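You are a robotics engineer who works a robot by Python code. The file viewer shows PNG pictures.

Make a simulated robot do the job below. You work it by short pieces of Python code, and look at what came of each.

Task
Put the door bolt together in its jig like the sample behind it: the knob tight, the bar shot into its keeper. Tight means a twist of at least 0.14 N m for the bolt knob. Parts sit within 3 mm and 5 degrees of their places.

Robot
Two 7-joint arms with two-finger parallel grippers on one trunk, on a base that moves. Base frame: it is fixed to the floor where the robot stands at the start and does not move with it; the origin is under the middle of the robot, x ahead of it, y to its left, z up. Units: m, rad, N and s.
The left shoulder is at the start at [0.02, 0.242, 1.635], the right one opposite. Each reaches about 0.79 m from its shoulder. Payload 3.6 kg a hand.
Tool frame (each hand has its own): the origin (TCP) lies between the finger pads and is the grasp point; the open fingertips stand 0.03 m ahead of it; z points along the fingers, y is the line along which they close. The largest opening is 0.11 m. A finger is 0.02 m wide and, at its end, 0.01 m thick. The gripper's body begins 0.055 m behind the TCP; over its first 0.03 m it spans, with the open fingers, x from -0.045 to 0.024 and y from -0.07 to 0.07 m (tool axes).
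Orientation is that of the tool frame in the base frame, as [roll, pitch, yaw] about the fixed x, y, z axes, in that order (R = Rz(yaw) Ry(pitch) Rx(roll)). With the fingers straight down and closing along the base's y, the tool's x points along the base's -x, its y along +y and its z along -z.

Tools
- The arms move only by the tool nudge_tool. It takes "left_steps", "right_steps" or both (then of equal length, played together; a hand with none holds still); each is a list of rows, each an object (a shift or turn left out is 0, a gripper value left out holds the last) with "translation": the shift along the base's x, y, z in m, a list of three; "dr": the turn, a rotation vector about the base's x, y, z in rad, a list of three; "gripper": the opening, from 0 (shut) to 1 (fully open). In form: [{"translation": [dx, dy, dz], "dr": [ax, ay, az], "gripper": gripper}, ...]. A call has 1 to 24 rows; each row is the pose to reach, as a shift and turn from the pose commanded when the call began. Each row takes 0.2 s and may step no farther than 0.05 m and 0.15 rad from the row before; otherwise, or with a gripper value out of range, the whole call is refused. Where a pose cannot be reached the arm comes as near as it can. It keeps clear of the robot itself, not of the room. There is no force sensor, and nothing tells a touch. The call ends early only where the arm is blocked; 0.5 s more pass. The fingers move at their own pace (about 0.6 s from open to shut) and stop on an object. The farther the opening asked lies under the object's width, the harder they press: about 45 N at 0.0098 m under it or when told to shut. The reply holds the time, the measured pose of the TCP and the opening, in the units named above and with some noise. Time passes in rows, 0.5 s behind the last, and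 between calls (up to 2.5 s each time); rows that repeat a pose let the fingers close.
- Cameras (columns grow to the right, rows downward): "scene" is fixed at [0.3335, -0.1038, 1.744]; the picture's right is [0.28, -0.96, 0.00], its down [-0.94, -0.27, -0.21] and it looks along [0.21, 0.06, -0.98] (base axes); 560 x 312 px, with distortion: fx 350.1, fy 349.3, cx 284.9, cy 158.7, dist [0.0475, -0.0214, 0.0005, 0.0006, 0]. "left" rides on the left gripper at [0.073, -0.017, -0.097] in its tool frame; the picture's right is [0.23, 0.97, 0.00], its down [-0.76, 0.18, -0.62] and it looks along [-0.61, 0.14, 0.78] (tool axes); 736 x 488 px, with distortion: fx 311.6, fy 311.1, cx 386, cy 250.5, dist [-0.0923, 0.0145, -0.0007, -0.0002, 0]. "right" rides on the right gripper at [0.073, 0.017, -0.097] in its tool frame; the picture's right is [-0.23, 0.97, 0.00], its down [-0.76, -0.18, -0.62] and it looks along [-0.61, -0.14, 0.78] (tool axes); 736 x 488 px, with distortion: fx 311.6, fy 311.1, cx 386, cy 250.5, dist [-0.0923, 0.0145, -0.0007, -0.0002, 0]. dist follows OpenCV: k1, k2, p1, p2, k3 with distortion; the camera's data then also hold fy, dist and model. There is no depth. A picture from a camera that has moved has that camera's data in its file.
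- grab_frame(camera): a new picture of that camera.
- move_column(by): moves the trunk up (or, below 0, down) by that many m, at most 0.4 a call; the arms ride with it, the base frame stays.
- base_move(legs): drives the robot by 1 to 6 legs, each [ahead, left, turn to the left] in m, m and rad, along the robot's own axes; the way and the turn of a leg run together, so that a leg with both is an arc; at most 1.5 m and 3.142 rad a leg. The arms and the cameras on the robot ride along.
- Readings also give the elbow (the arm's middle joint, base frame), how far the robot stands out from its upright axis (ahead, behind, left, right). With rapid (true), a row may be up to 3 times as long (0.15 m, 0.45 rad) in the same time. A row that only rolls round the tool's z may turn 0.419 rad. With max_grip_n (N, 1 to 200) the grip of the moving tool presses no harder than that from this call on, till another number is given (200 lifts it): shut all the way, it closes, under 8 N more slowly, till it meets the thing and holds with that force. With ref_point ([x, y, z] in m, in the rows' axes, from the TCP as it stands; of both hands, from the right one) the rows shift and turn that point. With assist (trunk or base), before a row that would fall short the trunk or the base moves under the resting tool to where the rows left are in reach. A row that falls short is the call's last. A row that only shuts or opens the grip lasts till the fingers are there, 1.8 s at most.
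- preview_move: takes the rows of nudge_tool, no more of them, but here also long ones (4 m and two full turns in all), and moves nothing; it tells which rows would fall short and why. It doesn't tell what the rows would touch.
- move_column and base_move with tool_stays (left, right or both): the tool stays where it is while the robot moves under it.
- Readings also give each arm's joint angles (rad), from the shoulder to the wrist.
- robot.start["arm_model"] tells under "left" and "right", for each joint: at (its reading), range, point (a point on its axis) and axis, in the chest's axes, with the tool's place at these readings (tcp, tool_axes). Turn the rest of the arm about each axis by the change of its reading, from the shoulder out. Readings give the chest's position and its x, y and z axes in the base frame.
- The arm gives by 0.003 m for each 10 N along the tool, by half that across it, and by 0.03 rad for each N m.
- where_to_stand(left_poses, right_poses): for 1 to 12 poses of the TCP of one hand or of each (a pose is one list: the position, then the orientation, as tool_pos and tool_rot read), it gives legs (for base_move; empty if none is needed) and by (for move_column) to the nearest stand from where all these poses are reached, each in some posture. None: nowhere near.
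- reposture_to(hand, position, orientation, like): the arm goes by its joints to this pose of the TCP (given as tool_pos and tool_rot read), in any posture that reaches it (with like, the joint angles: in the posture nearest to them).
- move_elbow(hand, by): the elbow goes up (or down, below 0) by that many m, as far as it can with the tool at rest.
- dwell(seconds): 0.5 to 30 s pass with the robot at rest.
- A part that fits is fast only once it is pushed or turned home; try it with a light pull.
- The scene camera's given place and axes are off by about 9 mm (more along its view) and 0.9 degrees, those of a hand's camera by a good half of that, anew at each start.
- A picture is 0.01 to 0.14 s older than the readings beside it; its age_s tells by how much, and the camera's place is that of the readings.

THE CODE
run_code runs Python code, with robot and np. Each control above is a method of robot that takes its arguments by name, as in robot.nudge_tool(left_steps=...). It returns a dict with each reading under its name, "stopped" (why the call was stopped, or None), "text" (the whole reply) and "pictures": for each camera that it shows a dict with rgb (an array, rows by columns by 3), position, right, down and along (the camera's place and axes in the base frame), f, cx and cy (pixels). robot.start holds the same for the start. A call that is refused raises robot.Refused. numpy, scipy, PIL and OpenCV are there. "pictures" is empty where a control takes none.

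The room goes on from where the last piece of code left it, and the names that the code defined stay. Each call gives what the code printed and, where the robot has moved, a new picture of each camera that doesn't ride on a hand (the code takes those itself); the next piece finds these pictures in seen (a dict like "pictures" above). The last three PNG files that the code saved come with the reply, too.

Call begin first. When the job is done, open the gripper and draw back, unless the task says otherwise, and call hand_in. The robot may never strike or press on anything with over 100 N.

Request:
begin()

```text
The code runs in /workdir/runs/start0.
time_s: 0.0
left_tool_pos: [0.389, 0.1342, 1.099]
left_tool_rot: [3.14, 0.001, -3.141]
left_gripper_width: 0.1099
left_joint angles: [0.209, -0.099, -0.225, 1.279, 0.524, -1.82, 0.815]
left_elbow: [0.112, 0.203, 1.3395]
right_tool_pos: [0.3486, -0.2192, 1.1396]
right_tool_rot: [-3.141, 0.0, -3.141]
right_gripper_width: 0.1099
right_joint angles: [0.033, -0.031, -0.042, 1.656, 0.679, -2.086, 0.747]
right_elbow: [0.0593, -0.2282, 1.3251]
trunk travel left (down, up): [-0.748, 0.015]
robot x, y, heading: [-0.0016, 0.001, 0.006]
stands out: [0.448, 0.27, 0.3, 0.297]
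chest position: [-0.0008, 0.0008, 1.6351]
chest axes: [[1.0, 0.0, 0.0001], [0.0, 1.0, 0.0], [-0.0001, 0.0, 1.0]]
at 0 s; pictures: scene
```

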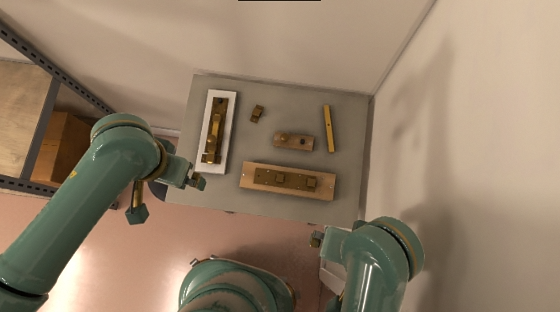

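```python
from PIL import Image
import json
print(robot.start.keys())
print(robot.start['arm_model'])
def save(p,name,s=1):
    im=Image.fromarray(np.asarray(p['rgb']).astype(np.uint8))
    if s!=1: im=im.resize((int(im.width*s),int(im.height*s)),Image.LANCZOS)
    im.save(name)
p=robot.start['pictures']['scene']
print({k:v for k,v in p.items() if k!='rgb'})
im=Image.fromarray(p['rgb']).crop((160,55,390,235)).resize((1150,900),Image.LANCZOS); im.save('s.png')
for c in ['left','right']:
    r=robot.grab_frame(camera=c)
    p=r['pictures'][c]
    print({k:v for k,v in p.items() if k!='rgb'})
    save(p,c+'.png',1.5)
print(r['text'])
```

```text
dict_keys(['stopped', 'text', 'time_s', 'left_tool_pos', 'left_tool_rot', 'left_gripper_width', 'left_joint angles', 'left_elbow', 'right_tool_pos', 'right_tool_rot', 'right_gripper_width', 'right_joint angles', 'right_elbow', 'trunk travel left (down, up)', 'robot x, y, heading', 'stands out', 'chest position', 'chest axes', 'pictures', 'arm_model'])
{'left': {'at': [0.20892, -0.09896, -0.22462, 1.27915, 0.52377, -1.82003, 0.81542], 'range': [[-1.15192, 2.96706], [-0.40143, 2.56563], [-2.56563, 2.56563], [0.03491, 2.51327], [-2.86234, 2.86234], [-2.86234, 2.86234], [-3.00197, 3.00197]], 'point': [[0.0196, 0.1737, 0.0003], [0.0196, 0.2418, 0.0002], [0.0389, 0.2325, -0.0909], [0.1117, 0.2045, -0.2969], [0.1988, 0.1814, -0.332], [0.3884, 0.1343, -0.3448], [0.3884, 0.1343, -0.3998]], 'axis': [[0.0, -1.0, 0.0], [0.9782, 0.0, 0.2077], [-0.2067, 0.0988, 0.9734], [-0.2379, -0.9701, 0.0479], [-0.9684, 0.2407, 0.0653], [-0.6303, -0.5936, 0.5003], [0.0002, 0.0001, 1.0]], 'slides': [False, False, False, False, False, False, False], 'tcp': [0.3884, 0.1342, -0.5348], 'tool_axes': [[-1.0, 0.0, 0.0002], [0.0, 1.0, -0.0001], [-0.0002, -0.0001, -1.0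]]}, 'right': {'at': [0.03246, -0.03142, -0.04119, 1.65562, 0.67823, -2.0848, 0.747], 'range': [[-1.15192, 2.96706], [-0.40143, 2.56563], [-2.56563, 2.56563], [0.03491, 2.51327], [-2.86234, 2.86234], [-2.86234, 2.86234], [-3.00197, 3.00197]], 'point': [[0.0196, -0.1736, 0.0003], [0.0196, -0.2417, 0.0003], [0.0226, -0.2387, -0.0932], [0.0589, -0.2307, -0.3104], [0.1538, -0.2261, -0.3284], [0.3481, -0.2186, -0.3052], [0.3481, -0.2186, -0.3602]], 'axis': [[0.0, -1.0, 0.0], [-0.9995, 0.0, -0.0328], [0.0328, 0.0314, -0.999], [0.0422, -0.9987, -0.03], [0.9922, 0.0384, 0.1185], [0.5884, -0.6353, -0.5001], [0.0, -0.0001, -1.0]], 'slides': [False, False, False, False, False, False, False], 'tcp': [0.3481, -0.2186, -0.4952], 'tool_axes': [[-1.0, -0.0001, 0.0], [-0.0001, 1.0, -0.0001], [0.0, -0.0001, -1.0]]}}
{'position': array([ 0.3335, -0.1038,  1.744 ]), 'right': array([ 0.2794, -0.9602,  0.    ]), 'down': array([-0.9378, -0.2729, -0.2147]), 'along': array([ 0.2061,  0.06  , -0.9767]), 'f': 350.1, 'cx': 284.9, 'cy': 158.7, 'fy': 349.3, 'dist': array([ 0.0475, -0.0214,  0.0005,  0.0006,  0.    ]), 'model': 'radial', 'age_s': 0.026}
{'position': array([0.3168, 0.1172, 1.198 ]), 'right': array([-0.2272,  0.9738,  0.0015]), 'down': array([0.7622, 0.1769, 0.6227]), 'along': array([ 0.6061,  0.1426, -0.7825]), 'f': 311.6, 'cx': 386.0, 'cy': 250.5, 'fy': 311.1, 'dist': array([-0.0923,  0.0145, -0.0007, -0.0002,  0.    ]), 'model': 'radial', 'age_s': 0.04}
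{'position': array([ 0.2764, -0.201 ,  1.2358]), 'right': array([2.267e-01, 9.740e-01, 7.000e-04]), 'down': array([ 0.7624, -0.1779,  0.6221]), 'along': array([ 0.6061, -0.1406, -0.7829]), 'f': 311.6, 'cx': 386.0, 'cy': 250.5, 'fy': 311.1, 'dist': array([-0.0923,  0.0145, -0.0007, -0.0002,  0.    ]), 'model': 'radial', 'age_s': 0.038}
taken
at 0 s; pictures: s.png, left.png, right.png
```

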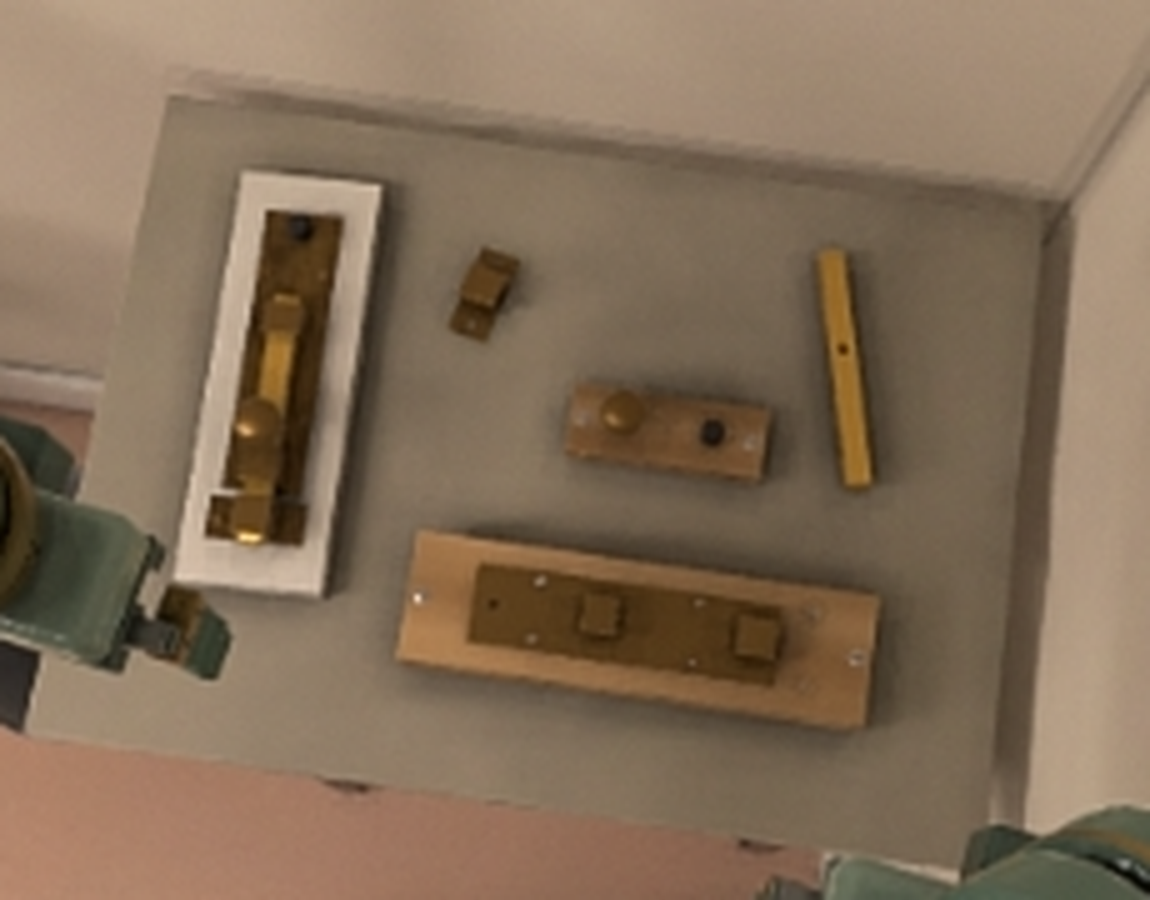

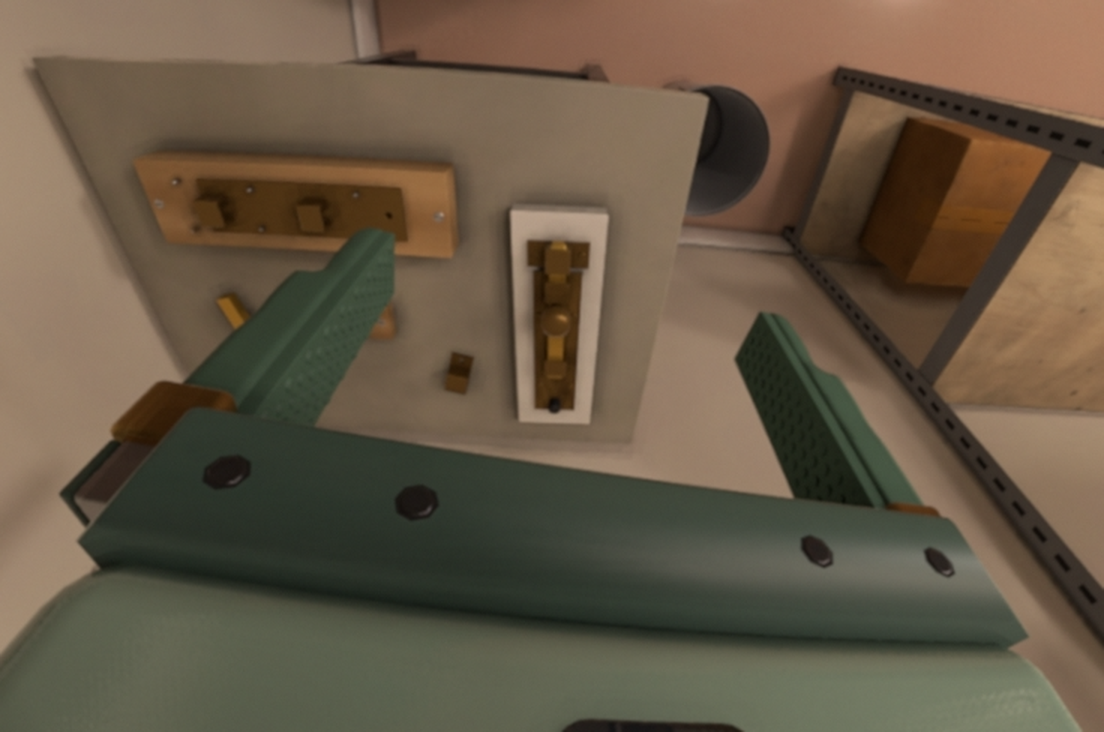

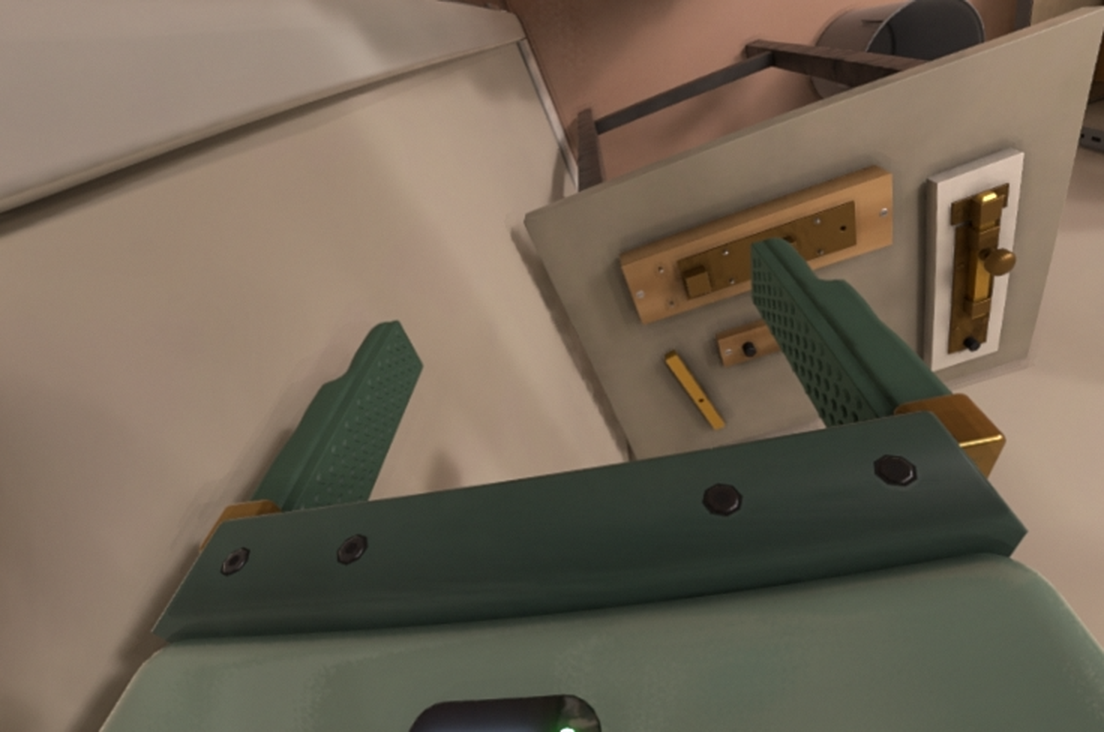

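```python
import cv2
from scipy.spatial.transform import Rotation as Rot
def K(p): return np.array([[p['f'],0,p['cx']],[0,p['fy'],p['cy']],[0,0,1.]])
def Rc(p):
    M=np.array([p['right'],p['down'],p['along']]).T
    U,S,Vt=np.linalg.svd(M); return U@Vt
def ray(p,u,v):
    x=cv2.undistortPointsIter(np.array([[[u,v]]],float),K(p),np.array(p['dist'],float),None,None,(3,100,1e-9))[0,0]
    d=Rc(p)@np.array([x[0],x[1],1.]); return np.array(p['position']),d/np.linalg.norm(d)
def onz(p,u,v,z):
    o,d=ray(p,u,v); return o+d*(z-o[2])/d[2]
def proj(p,X):
    X=np.atleast_2d(np.array(X,float)); c=(X-p['position'])@Rc(p)
    x=c[:,0]/c[:,2]; y=c[:,1]/c[:,2]; k1,k2,p1,p2,k3=p['dist']; r2=x*x+y*y
    g=1+k1*r2+k2*r2**2+k3*r2**3
    xd=x*g+2*p1*x*y+p2*(r2+2*x*x); yd=y*g+p1*(r2+2*y*y)+2*p2*x*y
    return np.c_[p['f']*xd+p['cx'],p['fy']*yd+p['cy']]
def tri(obs):
    A=np.zeros((3,3));b=np.zeros(3);rs=[]
    for p,u,v in obs:
        o,d=ray(p,u,v);M=np.eye(3)-np.outer(d,d);A+=M;b+=M@o;rs.append((o,M))
    X=np.linalg.solve(A,b); return X,[float(np.linalg.norm(M@(X-o))) for o,M in rs]
np.set_printoptions(precision=4,suppress=True)
S0=robot.start['pictures']['scene']
L0=robot.grab_frame(camera='left')['pictures']['left']; R0=robot.grab_frame(camera='right')['pictures']['right']
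def s(u,v): return (S0,160+u/5-.4,55+v/5-.4)
def l(u,v): return (L0,u/1.5,v/1.5)
def r_(u,v): return (R0,u/1.5,v/1.5)
print('hole',tri([s(493,604),l(389,215),r_(843,228)]))
print('screwL',tri([s(419,597),l(438,216),r_(883,212)]))
print('screwR',tri([s(856,657),l(159,203),r_(640,295)]))
print('table corner',tri([l(35,59),r_(526,216)]))
print('sample pin',tri([s(301,227),l(555,405),r_(972,344)]))
print('sample knob',tri([s(257,421),l(556,322),r_(1000,261)]))
print('bar hole',tri([s(843,349),r_(702,400)]))
print('pin',tri([s(712,432),r_(749,349)]))
```

```text
hole (array([0.4681, 0.001 , 0.8405]), [0.0082308692792891, 0.0023464356221202316, 0.0068678640347281375])
screwL (array([0.4619, 0.039 , 0.8366]), [0.009276450675961894, 0.0028968700504261187, 0.007257362054629537])
screwR (array([ 0.4929, -0.187 ,  0.8447]), [0.0072339320873298, 0.0029274676769097284, 0.007310292166307067])
table corner (array([ 0.4122, -0.2826,  0.809 ]), [0.0006428787631433692, 0.0006428787631433176])
sample pin (array([0.6394, 0.167 , 0.835 ]), [0.006016344152380667, 0.0018622457838892146, 0.005630857201946958])
sample knob (array([0.5233, 0.1469, 0.8587]), [0.007129792221722197, 0.0032459117714572555, 0.005267815614625963])
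bar hole (array([ 0.6514, -0.1387,  0.8353]), [0.004855972745367838, 0.004855972745367824])
pin (array([ 0.5874, -0.0842,  0.8371]), [0.006362430394302268, 0.006362430394302399])
at 0 s; pictures: none, as the robot has not moved
```

```python
pi=np.pi
P=lambda x,y,z,yaw=0:[x,y,z,pi,0,pi+yaw]
for name,ps in [('left_poses',[P(.47,.05,.86),P(.49,-.17,.87),P(.65,-.14,.85),P(.64,.04,.85),P(.58,-.05,.95)]),('right_poses',[P(.47,.05,.86),P(.49,-.17,.87),P(.65,-.14,.85),P(.64,.04,.85),P(.58,-.05,.95)])]:
    r=robot.where_to_stand(**{name:ps}); print(r['text'])
def ortho(p,z,x0,x1,y0,y1,res=0.0005):
    # image up = +x, right = -y
    xs=np.arange(x1,x0,-res); ys=np.arange(y1,y0,-res)
    X,Y=np.meshgrid(xs,ys,indexing='ij')
    uv=proj(p,np.c_[X.ravel(),Y.ravel(),np.full(X.size,z)]).astype(np.float32)
    return cv2.remap(np.asarray(p['rgb']).astype(np.uint8),uv[:,0].reshape(X.shape),uv[:,1].reshape(X.shape),cv2.INTER_CUBIC)
for nm,uv in dict(c1=(168,97),c2=(1043,205),c3=(985,868),c4=(25,735),keeper=(486,290),knob=(622,412),pin=(712,432),bar0=(832,252),bar1=(857,488)).items():
    print(nm,onz(*s(*uv),0.812))
```

```text
legs: [[0.075, 0.0, 0.0], [0.0, 0.0, -0.262]]
by: -0.7
legs: [[0.075, 0.075, 0.0]]
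by: -0.6
c1 [0.6959 0.2752 0.812 ]
c2 [ 0.7717 -0.2214  0.812 ]
c3 [ 0.4042 -0.2774  0.812 ]
c4 [0.3299 0.226  0.812 ]
keeper [0.6356 0.0662 0.812 ]
knob [ 0.5886 -0.027   0.812 ]
pin [ 0.5914 -0.0778  0.812 ]
bar0 [ 0.7115 -0.1143  0.812 ]
bar1 [ 0.5829 -0.1625  0.812 ]
at 0 s; pictures: scene
```

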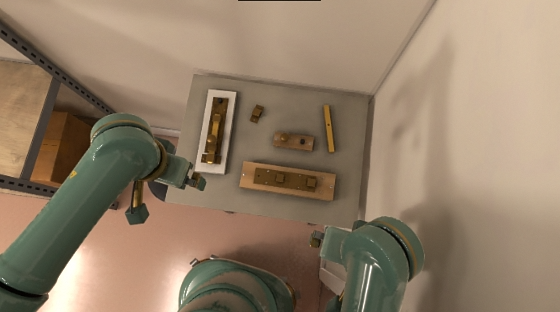

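```python
for name in ['left_poses','right_poses']:
    for ps in [P(.47,.05,.86),P(.49,-.17,.87),P(.65,-.14,.85),P(.64,.06,.85),P(.58,-.05,.86),P(.48,-.10,.88)]:
        r=robot.where_to_stand(**{name:[ps]}); print(name,ps[:3],r['text'].replace('\n',' '))
print(robot.preview_move(left_steps=[{'translation':[.1,-.1,-.2]}])['text'])
```

```text
left_poses [0.47, 0.05, 0.86] legs: [] by: -0.5
left_poses [0.49, -0.17, 0.87] legs: [[0.075, -0.075, 0.0]] by: -0.5
left_poses [0.65, -0.14, 0.85] legs: [[0.075, -0.075, 0.0], [0.0, 0.0, -0.262]] by: -0.6
left_poses [0.64, 0.06, 0.85] legs: [[0.075, 0.0, 0.0]] by: -0.6
left_poses [0.58, -0.05, 0.86] legs: [[0.075, -0.075, 0.0]] by: -0.5
left_poses [0.48, -0.1, 0.88] legs: [[0.075, -0.075, 0.0]] by: -0.4
right_poses [0.47, 0.05, 0.86] legs: [] by: -0.5
right_poses [0.49, -0.17, 0.87] legs: [] by: -0.4
right_poses [0.65, -0.14, 0.85] legs: [[0.075, 0.0, 0.0]] by: -0.6
right_poses [0.64, 0.06, 0.85] legs: [[0.15, 0.0, 0.0]] by: -0.6
right_poses [0.58, -0.05, 0.86] legs: [[0.075, 0.0, 0.0]] by: -0.5
right_poses [0.48, -0.1, 0.88] legs: [] by: -0.4
left hand would fall short: row 1 (row 1: the arm is stretched; short by 0.152 m and 0.0 rad; the last pose is in reach with the trunk moved by -0.3 m; with assist the robot looks for a place from which the rows are in reach)
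at 0 s; pictures: scene
```

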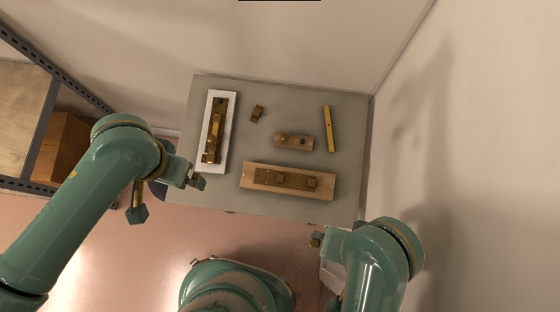

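```python
r=robot.move_column(by=-0.3,tool_stays='both'); print(r['text'])
```

```text
time_s: 0.5
left_tool_pos: [0.389, 0.1343, 1.0988]
left_tool_rot: [3.14, 0.001, -3.141]
left_gripper_width: 0.1099
left_joint angles: [0.206, -0.103, -0.218, 1.297, 0.529, -1.841, 0.82]
left_elbow: [0.1112, 0.2006, 1.3317]
left hand out of reach, approached as far as the arm can: row 1
right_tool_pos: [0.3489, -0.2196, 1.1395]
right_tool_rot: [-3.141, -0.002, -3.141]
right_gripper_width: 0.1099
right_joint angles: [0.033, -0.038, -0.033, 1.669, 0.684, -2.108, 0.752]
right_elbow: [0.0593, -0.2295, 1.3193]
trunk travel left (down, up): [-0.742, 0.021]
robot x, y, heading: [-0.0016, 0.001, 0.006]
stands out: [0.448, 0.27, 0.3, 0.297]
chest position: [0.0012, 0.0004, 1.6309]
chest axes: [[1.0, 0.0, -0.0001], [0.0, 1.0, 0.0], [0.0001, 0.0, 1.0]]
at 1 s; pictures: scene
```

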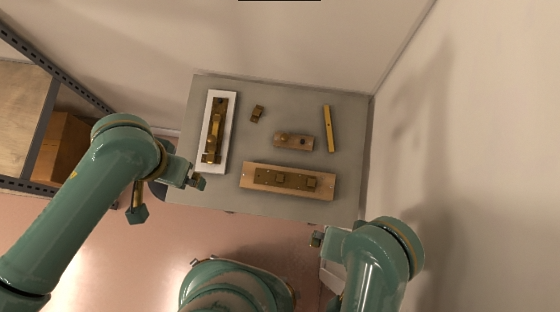

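```python
st={}
def upd(r):
    for k,v in r.items():
        if k not in('pictures',) : st[k]=v
    return r
def brief(r):
    t=r['text'].split('\n')
    print(' | '.join(x for x in t if not x.startswith(('stands','chest axes','robot x','left_elbow','right_elbow'))))
r=upd(robot.move_column(by=-0.1)); print(r['text'])
rows=[{'translation':[0,0,0.035*i]} for i in range(1,5)]
r=upd(robot.nudge_tool(left_steps=rows,right_steps=rows)); print(r['text']); print(r['pictures'].keys())
```

```text
time_s: 2.3
left_tool_pos: [0.3887, 0.1343, 1.001]
left_tool_rot: [3.14, 0.001, -3.141]
left_gripper_width: 0.1099
left_joint angles: [0.202, -0.106, -0.215, 1.316, 0.531, -1.857, 0.824]
left_elbow: [0.1098, 0.2026, 1.2304]
right_tool_pos: [0.3495, -0.2178, 1.0397]
right_tool_rot: [-3.141, 0.0, -3.141]
right_gripper_width: 0.1099
right_joint angles: [0.031, -0.044, -0.031, 1.682, 0.684, -2.119, 0.754]
right_elbow: [0.0624, -0.2276, 1.2177]
trunk travel left (down, up): [-0.642, 0.121]
robot x, y, heading: [-0.0016, 0.001, 0.006]
stands out: [0.448, 0.27, 0.301, 0.297]
chest position: [0.0014, 0.0006, 1.5293]
chest axes: [[1.0, 0.0, -0.0036], [0.0, 1.0, 0.0], [0.0036, 0.0, 1.0]]
time_s: 4.5
left_tool_pos: [0.3908, 0.1342, 0.9994]
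left_tool_rot: [3.14, 0.0, -3.141]
left_gripper_width: 0.1099
left_joint angles: [0.442, 0.283, -0.888, 1.311, 1.035, -1.7, 1.232]
left_elbow: [0.1688, 0.3102, 1.2594]
right_tool_pos: [0.3473, -0.215, 1.0394]
right_tool_rot: [-3.139, 0.0, -3.141]
right_gripper_width: 0.1099
right_joint angles: [0.08, 0.234, -0.325, 1.684, 0.948, -2.072, 1.044]
right_elbow: [0.0711, -0.3055, 1.2255]
left joints allow a turn about the tool's z of: [4.363, -2.094]
right joints allow a turn about the tool's z of: [1.222, -4.363]
trunk travel left (down, up): [-0.642, 0.121]
robot x, y, heading: [-0.0015, 0.0009, 0.006]
stands out: [0.445, 0.27, 0.386, 0.37]
chest position: [0.0021, 0.0007, 1.5283]
chest axes: [[1.0, 0.0001, -0.0038], [-0.0001, 1.0, -0.0005], [0.0038, 0.0005, 1.0]]
stopped in row 1 (right hand): the arm was blocked; the commanded pose is now the measured one
dict_keys([])
at 4 s; pictures: scene
```

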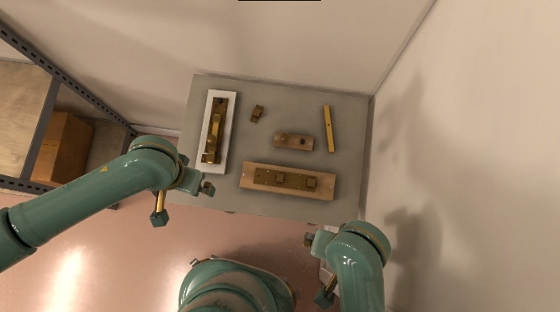

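```python
S=seen['scene']
save(S,'s.png',2.5)
for c in ['left','right']:
    p=robot.grab_frame(camera=c)['pictures'][c]; save(p,c+'.png',1.5)
print('floor/wall R0',onz(*r_(520,42),0.0),onz(*r_(570,188),0.0))
print('table legs',onz(*r_(586,113),0),onz(*r_(748,45),0))
print('shelf leg L0',onz(*l(790,235),0),onz(*l(680,235),0), 'bin',onz(*l(770,150),0.3))
```

```text
floor/wall R0 [ 0.2802 -0.3355  0.    ] [ 0.6227 -0.3046  0.    ]
table legs [ 0.4578 -0.2252  0.    ] [0.3952 0.1617 0.    ]
shelf leg L0 [0.642  0.7806 0.    ] [0.7156 0.489  0.    ] bin [0.4212 0.5004 0.3   ]
at 4 s; pictures: s.png, left.png, right.png
```

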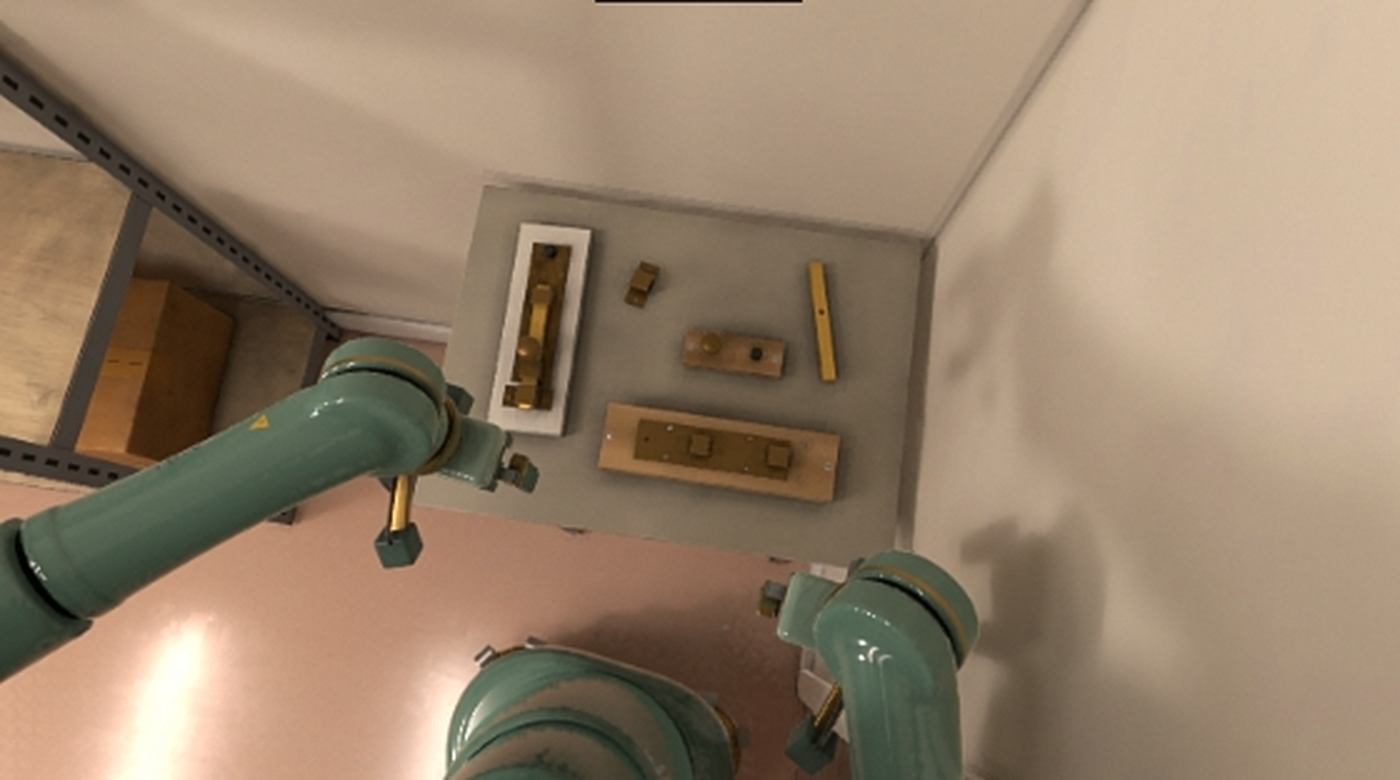

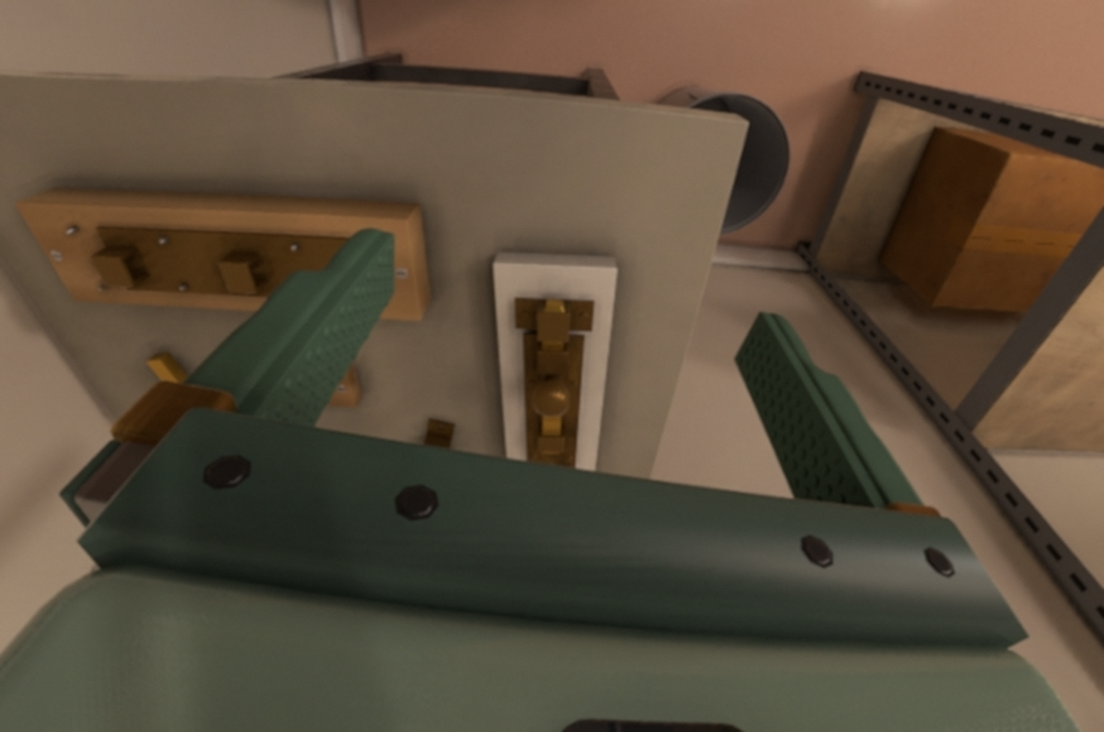

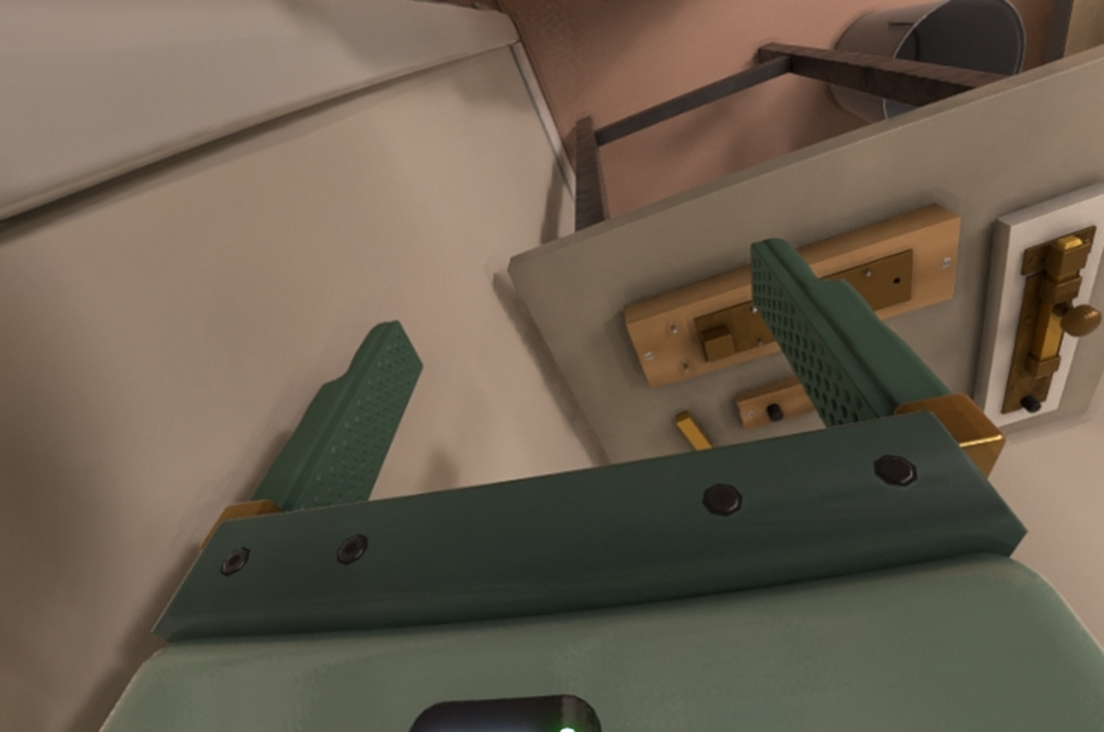

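```python
print('shelf near leg',onz(*l(840,75),0), onz(S,285/2.5,520/2.5,0))
r=upd(robot.base_move(legs=[[0,0.2,0]])); print(r['text'])
```

```text
shelf near leg [0.2621 0.7139 0.    ] [0.2298 0.7382 0.    ]
time_s: 6.5
left_tool_pos: [0.3888, 0.3339, 1.0009]
left_tool_rot: [3.142, 0.0, -3.137]
left_gripper_width: 0.1099
left_joint angles: [0.442, 0.283, -0.888, 1.311, 1.035, -1.7, 1.232]
left_elbow: [0.1672, 0.5052, 1.2597]
right_tool_pos: [0.3488, -0.0163, 1.0388]
right_tool_rot: [3.139, 0.001, -3.136]
right_gripper_width: 0.1099
right_joint angles: [0.08, 0.234, -0.325, 1.684, 0.949, -2.072, 1.044]
right_elbow: [0.0741, -0.1085, 1.229]
trunk travel left (down, up): [-0.642, 0.121]
robot x, y, heading: [0.0022, 0.1991, 0.008]
stands out: [0.444, 0.27, 0.384, 0.371]
chest position: [0.0017, 0.1959, 1.5289]
chest axes: [[1.0, 0.005, -0.0037], [-0.005, 1.0, 0.0011], [0.0037, -0.0011, 1.0]]
at 6 s; pictures: scene
```

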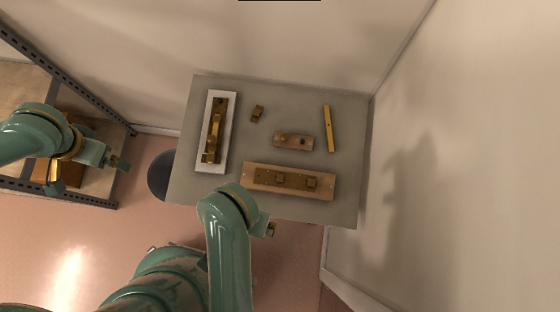

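```python
def short(r):
    print('t',r['time_s'],'L',r['left_tool_pos'],'Lel',r['left_elbow'],'R',r['right_tool_pos'],r['right_tool_rot'],'w',r['right_gripper_width'],'Rel',r['right_elbow'],'out',r['stands out'],'chest',r['chest position'],'STOP' if r['stopped'] else '',r['stopped'] or '')
    for x in r['text'].split('\n'):
        if 'reach' in x or 'short' in x or 'block' in x: print('   !!',x)
for k in range(3):
    rows=[{'translation':[0,0,0.02*i]} for i in range(1,3)]
    r=upd(robot.nudge_tool(left_steps=rows,right_steps=rows)); short(r)
    if r['stopped'] or r['left_elbow'][1]>0.58 or r['right_elbow'][1]<-0.24: break
```

```text
t 7.3 L [0.3886, 0.3333, 1.0396] Lel [0.1649, 0.5167, 1.2638] R [0.3511, -0.0138, 1.0793] [3.141, 0.001, -3.136] w 0.1099 Rel [0.0768, -0.0968, 1.224] out [0.443, 0.27, 0.396, 0.357] chest [0.0023, 0.1982, 1.5294]  
t 8.7 L [0.3887, 0.3335, 1.0821] Lel [0.1687, 0.5235, 1.2674] R [0.3483, -0.0146, 1.1201] [3.141, 0.001, -3.136] w 0.1099 Rel [0.0787, -0.0776, 1.2231] out [0.442, 0.27, 0.401, 0.331] chest [0.0022, 0.1978, 1.5294]  
t 10.3 L [0.3877, 0.3333, 1.1226] Lel [0.1823, 0.5359, 1.2745] R [0.3477, -0.0156, 1.1577] [3.141, 0.001, -3.136] w 0.1099 Rel [0.1045, -0.1262, 1.2411] out [0.443, 0.27, 0.407, 0.39] chest [0.0021, 0.1981, 1.5293]
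at 10 s; pictures: scene
```

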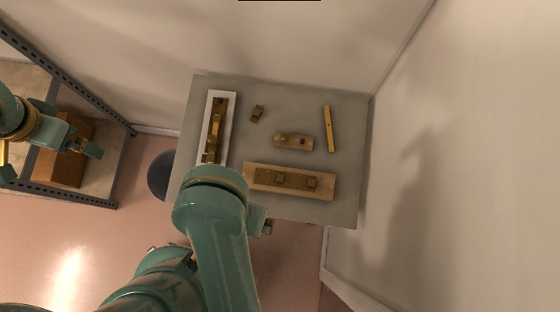

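```python
def ok(r): return not(r['stopped'] or r['left_elbow'][1]>0.60 or r['right_elbow'][1]<-0.24)
for j in range(2):
    r=upd(robot.move_column(by=-0.12)); short(r)
    if not ok(r): break
    for k in range(3):
        rows=[{'translation':[0,0,0.02*i]} for i in range(1,3)]
        r=upd(robot.nudge_tool(left_steps=rows,right_steps=rows)); short(r)
        if not ok(r): break
    if not ok(r): break
print(r['text'])
```

```text
t 12.3 L [0.3879, 0.3332, 1.0022] Lel [0.219, 0.5674, 1.1995] R [0.3477, -0.0165, 1.041] [-3.14, 0.001, -3.136] w 0.1099 Rel [0.1816, -0.254, 1.2334] out [0.444, 0.27, 0.443, 0.524] chest [0.0083, 0.197, 1.41]  
time_s: 12.3
left_tool_pos: [0.3879, 0.3332, 1.0022]
left_tool_rot: [3.142, 0.0, -3.137]
left_gripper_width: 0.1099
left_joint angles: [0.723, 0.506, -1.129, 1.723, 1.484, -1.972, 1.676]
left_elbow: [0.219, 0.5674, 1.1995]
right_tool_pos: [0.3477, -0.0165, 1.041]
right_tool_rot: [-3.14, 0.001, -3.136]
right_gripper_width: 0.1099
right_joint angles: [0.667, 0.815, -1.056, 2.032, 1.602, -1.99, 1.691]
right_elbow: [0.1816, -0.254, 1.2334]
trunk travel left (down, up): [-0.522, 0.241]
robot x, y, heading: [0.0022, 0.1988, 0.008]
stands out: [0.444, 0.27, 0.443, 0.524]
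chest position: [0.0083, 0.197, 1.41]
chest axes: [[0.9998, 0.005, -0.0213], [-0.005, 1.0, 0.0], [0.0213, 0.0001, 0.9998]]
at 12 s; pictures: scene
```

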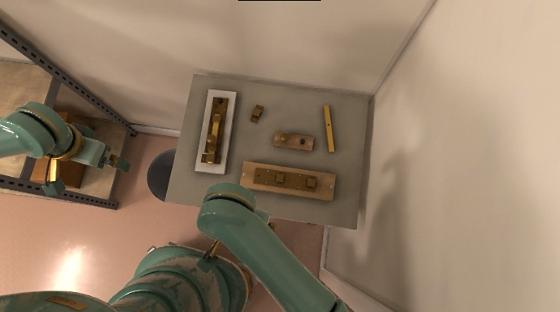

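```python
r=upd(robot.move_elbow(hand='right',by=-0.06)); short(r)
cmd={}
def meas(h,r=None):
    r=r or st
    return np.array(r[h+'_tool_pos'],float),Rot.from_euler('xyz',r[h+'_tool_rot'])
def sync(h=None):
    for hh in ([h] if h else ['left','right']): cmd[hh]=meas(hh)
sync()
RD=Rot.from_euler('xyz',[pi,0,pi])
def ori(yaw=0,tilt=0,roll=0):
    # tilt>0: fingers lean toward tool -x (ahead at yaw 0)
    return Rot.from_euler('z',yaw)*Rot.from_euler('y',-tilt)*Rot.from_euler('x',roll)*RD
def go(h,pos=None,R=None,grip=None,step=0.025,astep=0.1,hold=0,quiet=False,rv=None,**kw):
    p0,R0_=cmd[h]
    pos=p0 if pos is None else np.array(pos,float)
    if rv is None: rv=((R0_ if R is None else R)*R0_.inv()).as_rotvec()
    rv=np.array(rv,float); d=pos-p0
    n=max(1,int(np.ceil(max(np.linalg.norm(d)/step,np.linalg.norm(rv)/astep)-1e-9)))
    fr=[(i+1)/n for i in range(n)]+[1.0]*hold
    done=0.
    while fr:
        ch,fr=fr[:24],fr[24:]
        rows=[]
        for f in ch:
            row={'translation':(d*(f-done)).tolist(),'dr':(rv*(f-done)).tolist()}
            if grip is not None: row['gripper']=float(grip)
            rows.append(row)
        r=upd(getattr(robot,'nudge_tool')(**{h+'_steps':rows},**kw))
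        done=ch[-1]
        cmd[h]=(p0+d*done,Rot.from_rotvec(rv*done)*R0_)
        bad=r['stopped'] or 'out of reach' in r['text'] or 'short' in r['text']
        if bad:
            print(r['text']); sync(h); raise RuntimeError('move stopped')
    if not quiet: rep(h)
    return r
def rep(h):
    p,R=meas(h); e=(R*cmd[h][1].inv()).as_rotvec()
    print(h,'t',st['time_s'],'pos',p,'err mm',np.round((p-cmd[h][0])*1000,1),'rot err',np.round(e,3),'w',st[h+'_gripper_width'],'elbow',st[h+'_elbow'],'j7',st[h+'_joint angles'][5:])
go('left',[0.43,0.40,0.99],ori(0,0.7))
r=upd(robot.move_elbow(hand='left',by=-0.12)); short(r)
print('bin',onz(seen['scene'],147,175,0.3),onz(seen['scene'],163,199,0.3),onz(seen['scene'],175,150,0.3))
print('base',[onz(seen['scene'],u,v,0.25) for u,v in [(170,242),(205,247),(240,265),(252,290)]])
```

```text
t 13.4 L [0.3885, 0.3334, 1.0005] Lel [0.219, 0.5674, 1.1995] R [0.3488, -0.0169, 1.0401] [3.14, -0.002, -3.138] w 0.1099 Rel [0.1436, -0.2163, 1.1721] out [0.444, 0.27, 0.443, 0.489] chest [0.0081, 0.1984, 1.4074]  
left t 15.4 pos [0.431  0.3995 0.9899] err mm [ 1.  -0.5 -0.1] rot err [ 0.     0.004 -0.004] w 0.1099 elbow [0.1454, 0.6325, 1.1892] j7 [-1.339, 1.588]
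t 17.1 L [0.4308, 0.4014, 0.9886] Lel [0.0339, 0.4845, 1.0984] R [0.3489, -0.0166, 1.0401] [3.142, 0.0, -3.138] w 0.1099 Rel [0.1444, -0.2116, 1.1752] out [0.46, 0.27, 0.345, 0.488] chest [0.008, 0.1987, 1.4079]  
   !! left hand out of reach, approached as far as the arm can: row 1
bin [0.4116 0.5156 0.3   ] [0.3361 0.4171 0.3   ] [0.5447 0.4418 0.3   ]
base [array([0.178 , 0.3446, 0.25  ]), array([0.1985, 0.1998, 0.25  ]), array([0.1708, 0.0396, 0.25  ]), array([ 0.0931, -0.0362,  0.25  ])]
at 17 s; pictures: scene
```

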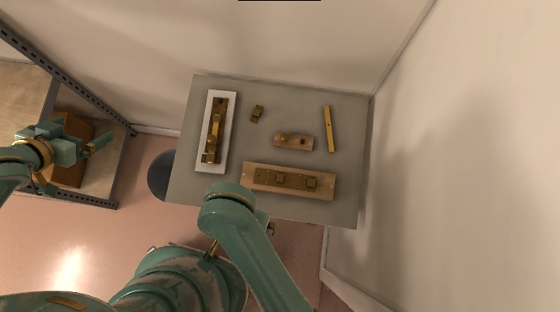

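```python
r=upd(robot.base_move(legs=[[0.03,0.085,0.0]])); short(r); sync()
go('right',[0.42,0.03,1.04],ori(0,0.25))
r=upd(robot.move_column(by=-0.08)); short(r); sync()
print(r['text'])
```

```text
t 18.3 L [0.4613, 0.4848, 0.9892] Lel [0.0627, 0.569, 1.0994] R [0.3763, 0.0681, 1.0387] [3.14, 0.0, -3.14] w 0.1099 Rel [0.1745, -0.1281, 1.1751] out [0.459, 0.297, 0.343, 0.491] chest [0.0365, 0.2824, 1.4095]  
right t 19.9 pos [0.4225 0.0346 1.0422] err mm [2.5 4.6 2.2] rot err [-0.003  0.001  0.003] w 0.1099 elbow [0.1495, -0.1386, 1.1688] j7 [-2.03, 1.368]
t 21.5 L [0.461, 0.4858, 0.9098] Lel [0.0516, 0.5148, 1.0143] R [0.4194, 0.0342, 0.9623] [-3.137, 0.25, -3.138] w 0.1099 Rel [0.1749, -0.1738, 1.1284] out [0.459, 0.297, 0.296, 0.538] chest [0.047, 0.2851, 1.3273]  
time_s: 21.5
left_tool_pos: [0.461, 0.4858, 0.9098]
left_tool_rot: [3.139, 0.7, 3.137]
left_gripper_width: 0.1099
left_joint angles: [-0.084, -0.023, -0.117, 1.943, 0.26, -1.318, 0.471]
left_elbow: [0.0516, 0.5148, 1.0143]
right_tool_pos: [0.4194, 0.0342, 0.9623]
right_tool_rot: [-3.137, 0.25, -3.138]
right_gripper_width: 0.1099
right_joint angles: [0.449, 0.845, -0.777, 2.077, 1.271, -1.857, 1.468]
right_elbow: [0.1749, -0.1738, 1.1284]
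trunk travel left (down, up): [-0.442, 0.321]
robot x, y, heading: [0.0324, 0.2878, 0.002]
stands out: [0.459, 0.297, 0.296, 0.538]
chest position: [0.047, 0.2851, 1.3273]
chest axes: [[0.9987, 0.0038, -0.0503], [-0.0038, 1.0, 0.0001], [0.0503, 0.0001, 0.9987]]
at 21 s; pictures: scene
```

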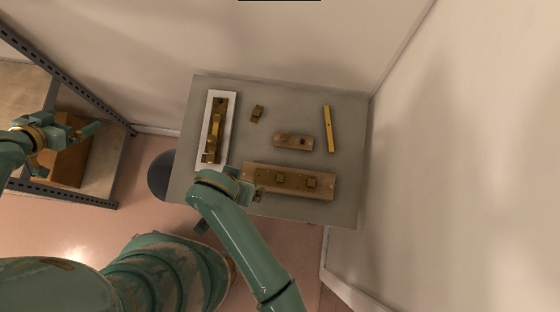

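```python
def settle(n=3):
    upd(robot.dwell(seconds=0.5))
    acc={h:[] for h in ['left','right']}
    for i in range(n):
        r=upd(robot.dwell(seconds=0.5))
        for h in acc: acc[h].append(meas(h))
    for h in acc:
        cmd[h]=(np.mean([a[0] for a in acc[h]],0),Rot.concatenate([a[1] for a in acc[h]]).mean())
pics={}
def snap(name,c='right',s=1.5,crop=None):
    r=robot.grab_frame(camera=c); p=r['pictures'][c]; pics[name]=p
    if s: 
        im=Image.fromarray(np.asarray(p['rgb']).astype(np.uint8))
        if crop: im=im.crop(crop)
        im.resize((int(im.width*s),int(im.height*s)),Image.BICUBIC).save(name+'.png')
    return p
settle()
snap('a1')
go('right',[0.52,0.03,1.02],ori(0,0.1))
r=upd(robot.move_column(by=-0.06)); short(r); settle()
snap('a2')
print(robot.grab_frame(camera='right').keys())
```

```text
right t 25.6 pos [0.5212 0.0295 1.0221] err mm [ 1.2 -0.5  2.1] rot err [0.    0.    0.003] w 0.1099 elbow [0.2673, -0.1327, 1.1631] j7 [-2.131, 1.41]
t 26.9 L [0.461, 0.4856, 0.8505] Lel [0.0524, 0.5151, 0.9536] R [0.5212, 0.03, 0.9612] [-3.141, 0.102, -3.138] w 0.1099 Rel [0.2837, -0.1636, 1.1461] out [0.53, 0.297, 0.297, 0.523] chest [0.0599, 0.285, 1.2687]  
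dict_keys(['stopped', 'text', 'taken', 'pictures'])
at 29 s; pictures: scene, a1.png, a2.png
```

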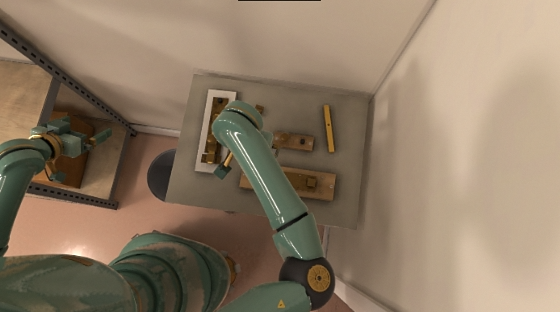

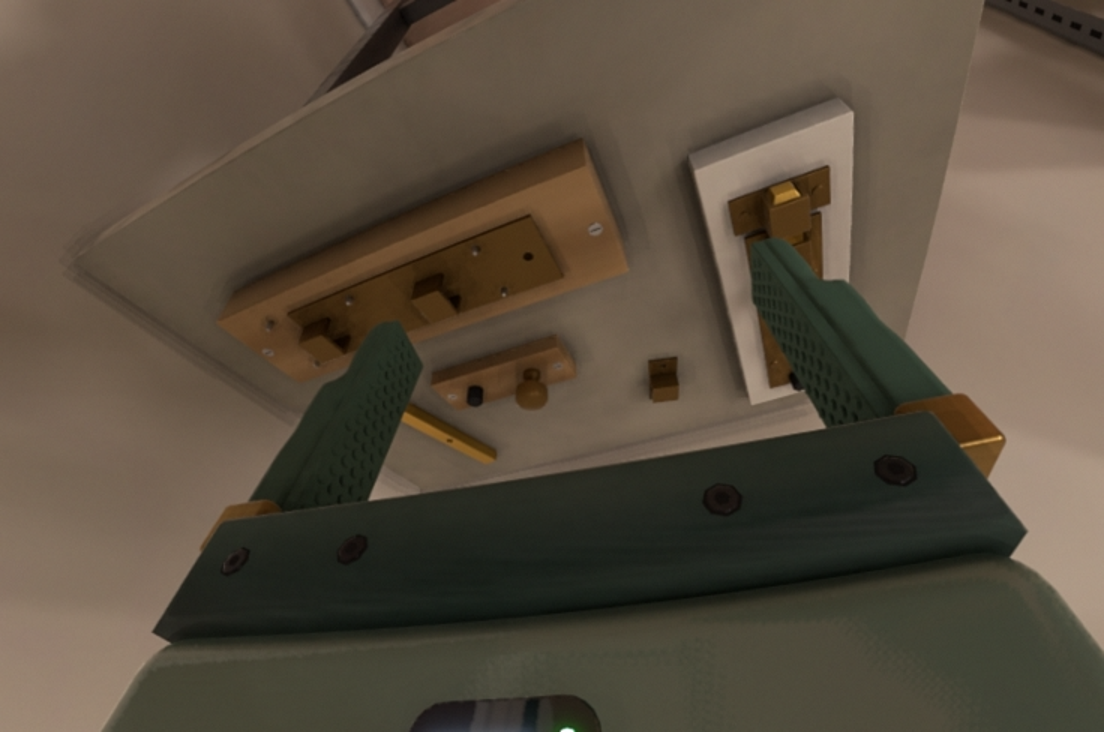

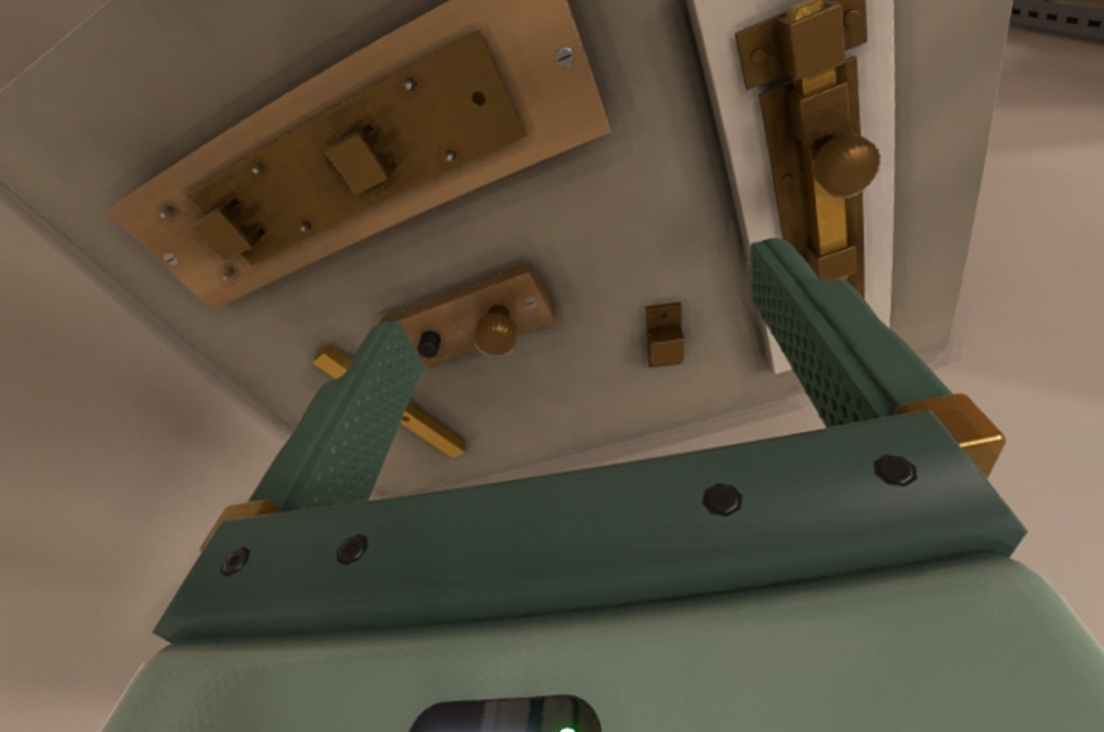

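```python
r=upd(robot.base_move(legs=[[0.065,0.0,0.0]])); short(r); settle(4); print(r['text'])
for i in range(5):
    p=robot.grab_frame(camera='right')['pictures']['right']; print(p['position'],p['along'],p['age_s'])
print(cmd['right'][0],cmd['right'][1].as_euler('xyz'))
snap('a3')
```

```text
t 30.4 L [0.5232, 0.4848, 0.8507] Lel [0.1167, 0.5152, 0.9531] R [0.5845, 0.029, 0.9602] [-3.141, 0.102, -3.139] w 0.1099 Rel [0.3449, -0.1636, 1.147] out [0.53, 0.316, 0.297, 0.523] chest [0.1217, 0.2852, 1.2685]  
time_s: 30.4
left_tool_pos: [0.5232, 0.4848, 0.8507]
left_tool_rot: [3.138, 0.696, 3.135]
left_gripper_width: 0.1099
left_joint angles: [-0.089, -0.028, -0.117, 1.979, 0.253, -1.316, 0.468]
left_elbow: [0.1167, 0.5152, 0.9531]
right_tool_pos: [0.5845, 0.029, 0.9602]
right_tool_rot: [-3.141, 0.102, -3.139]
right_gripper_width: 0.1099
right_joint angles: [1.059, 0.799, -1.121, 1.71, 1.702, -1.885, 1.41]
right_elbow: [0.3449, -0.1636, 1.147]
trunk travel left (down, up): [-0.382, 0.381]
robot x, y, heading: [0.0907, 0.2858, -0.003]
stands out: [0.53, 0.316, 0.297, 0.523]
chest position: [0.1217, 0.2852, 1.2685]
chest axes: [[0.9965, 0.0013, -0.0838], [-0.0013, 1.0, 0.0], [0.0838, 0.0001, 0.9965]]
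[0.5007 0.0453 1.0492] [ 0.6842 -0.1408 -0.7156] 0.038
[0.5007 0.0453 1.0492] [ 0.6842 -0.1408 -0.7156] 0.038
[0.5007 0.0453 1.0492] [ 0.6842 -0.1408 -0.7156] 0.038
[0.5007 0.0453 1.0492] [ 0.6842 -0.1408 -0.7156] 0.038
[0.5007 0.0453 1.0492] [ 0.6842 -0.1408 -0.7156] 0.038
[0.5848 0.0289 0.9598] [-3.1413  0.1018 -3.14  ]
at 33 s; pictures: scene, a3.png
```

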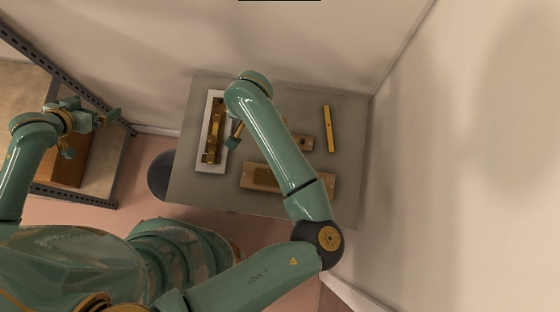

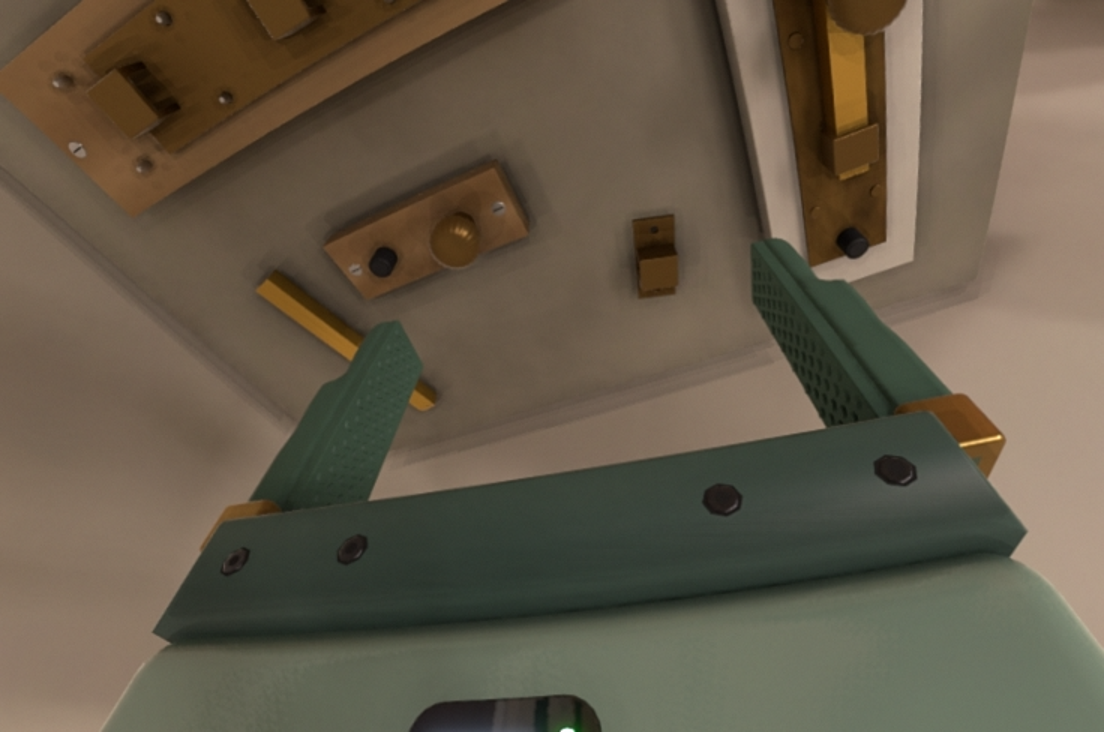

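```python
def avgpose(h='right',n=4):
    upd(robot.dwell(seconds=0.5))
    a=[meas(h,upd(robot.dwell(seconds=0.5))) for i in range(n)]
    return np.mean([x[0] for x in a],0),Rot.concatenate([x[1] for x in a]).mean()
def view(name,s=1.5,n=4,crop=None):
    tp,tR=avgpose('right',n)
    p=snap(name,'right',s,crop); p['tp']=tp; p['tR']=tR; p['last']=meas('right'); p['cmd']=cmd['right']; p['w']=st['right_gripper_width']
    print(name,'avg-cmd mm',np.round((tp-cmd['right'][0])*1000,2),np.round((tR*cmd['right'][1].inv()).as_rotvec(),4),'elbow',st['right_elbow'],'j',st['right_joint angles'][5:])
    return p
go('right',[0.56,0.03,0.94],ori(0,0),quiet=True); view('b1')
go('right',[0.50,-0.03,0.93],ori(0.15,0),quiet=True); view('b2')
go('right',[0.51,-0.11,0.92],ori(0.15,0),quiet=True); view('b3')
```

```text
b1 avg-cmd mm [ 0.72 -0.18 -1.55] [ 0.0016 -0.003   0.0016] elbow [0.3437, -0.1644, 1.1412] j [-1.915, 1.435]
b2 avg-cmd mm [-1.7   0.53  0.7 ] [-0.0016 -0.0002 -0.0024] elbow [0.2774, -0.2147, 1.1582] j [-1.794, 1.215]
b3 avg-cmd mm [-1.9  1.5 -0.1] [-0.0016 -0.0002 -0.0024] elbow [0.255, -0.2346, 1.1716] j [-1.67, 0.911]
at 44 s; pictures: scene, b1.png, b2.png, b3.png
```

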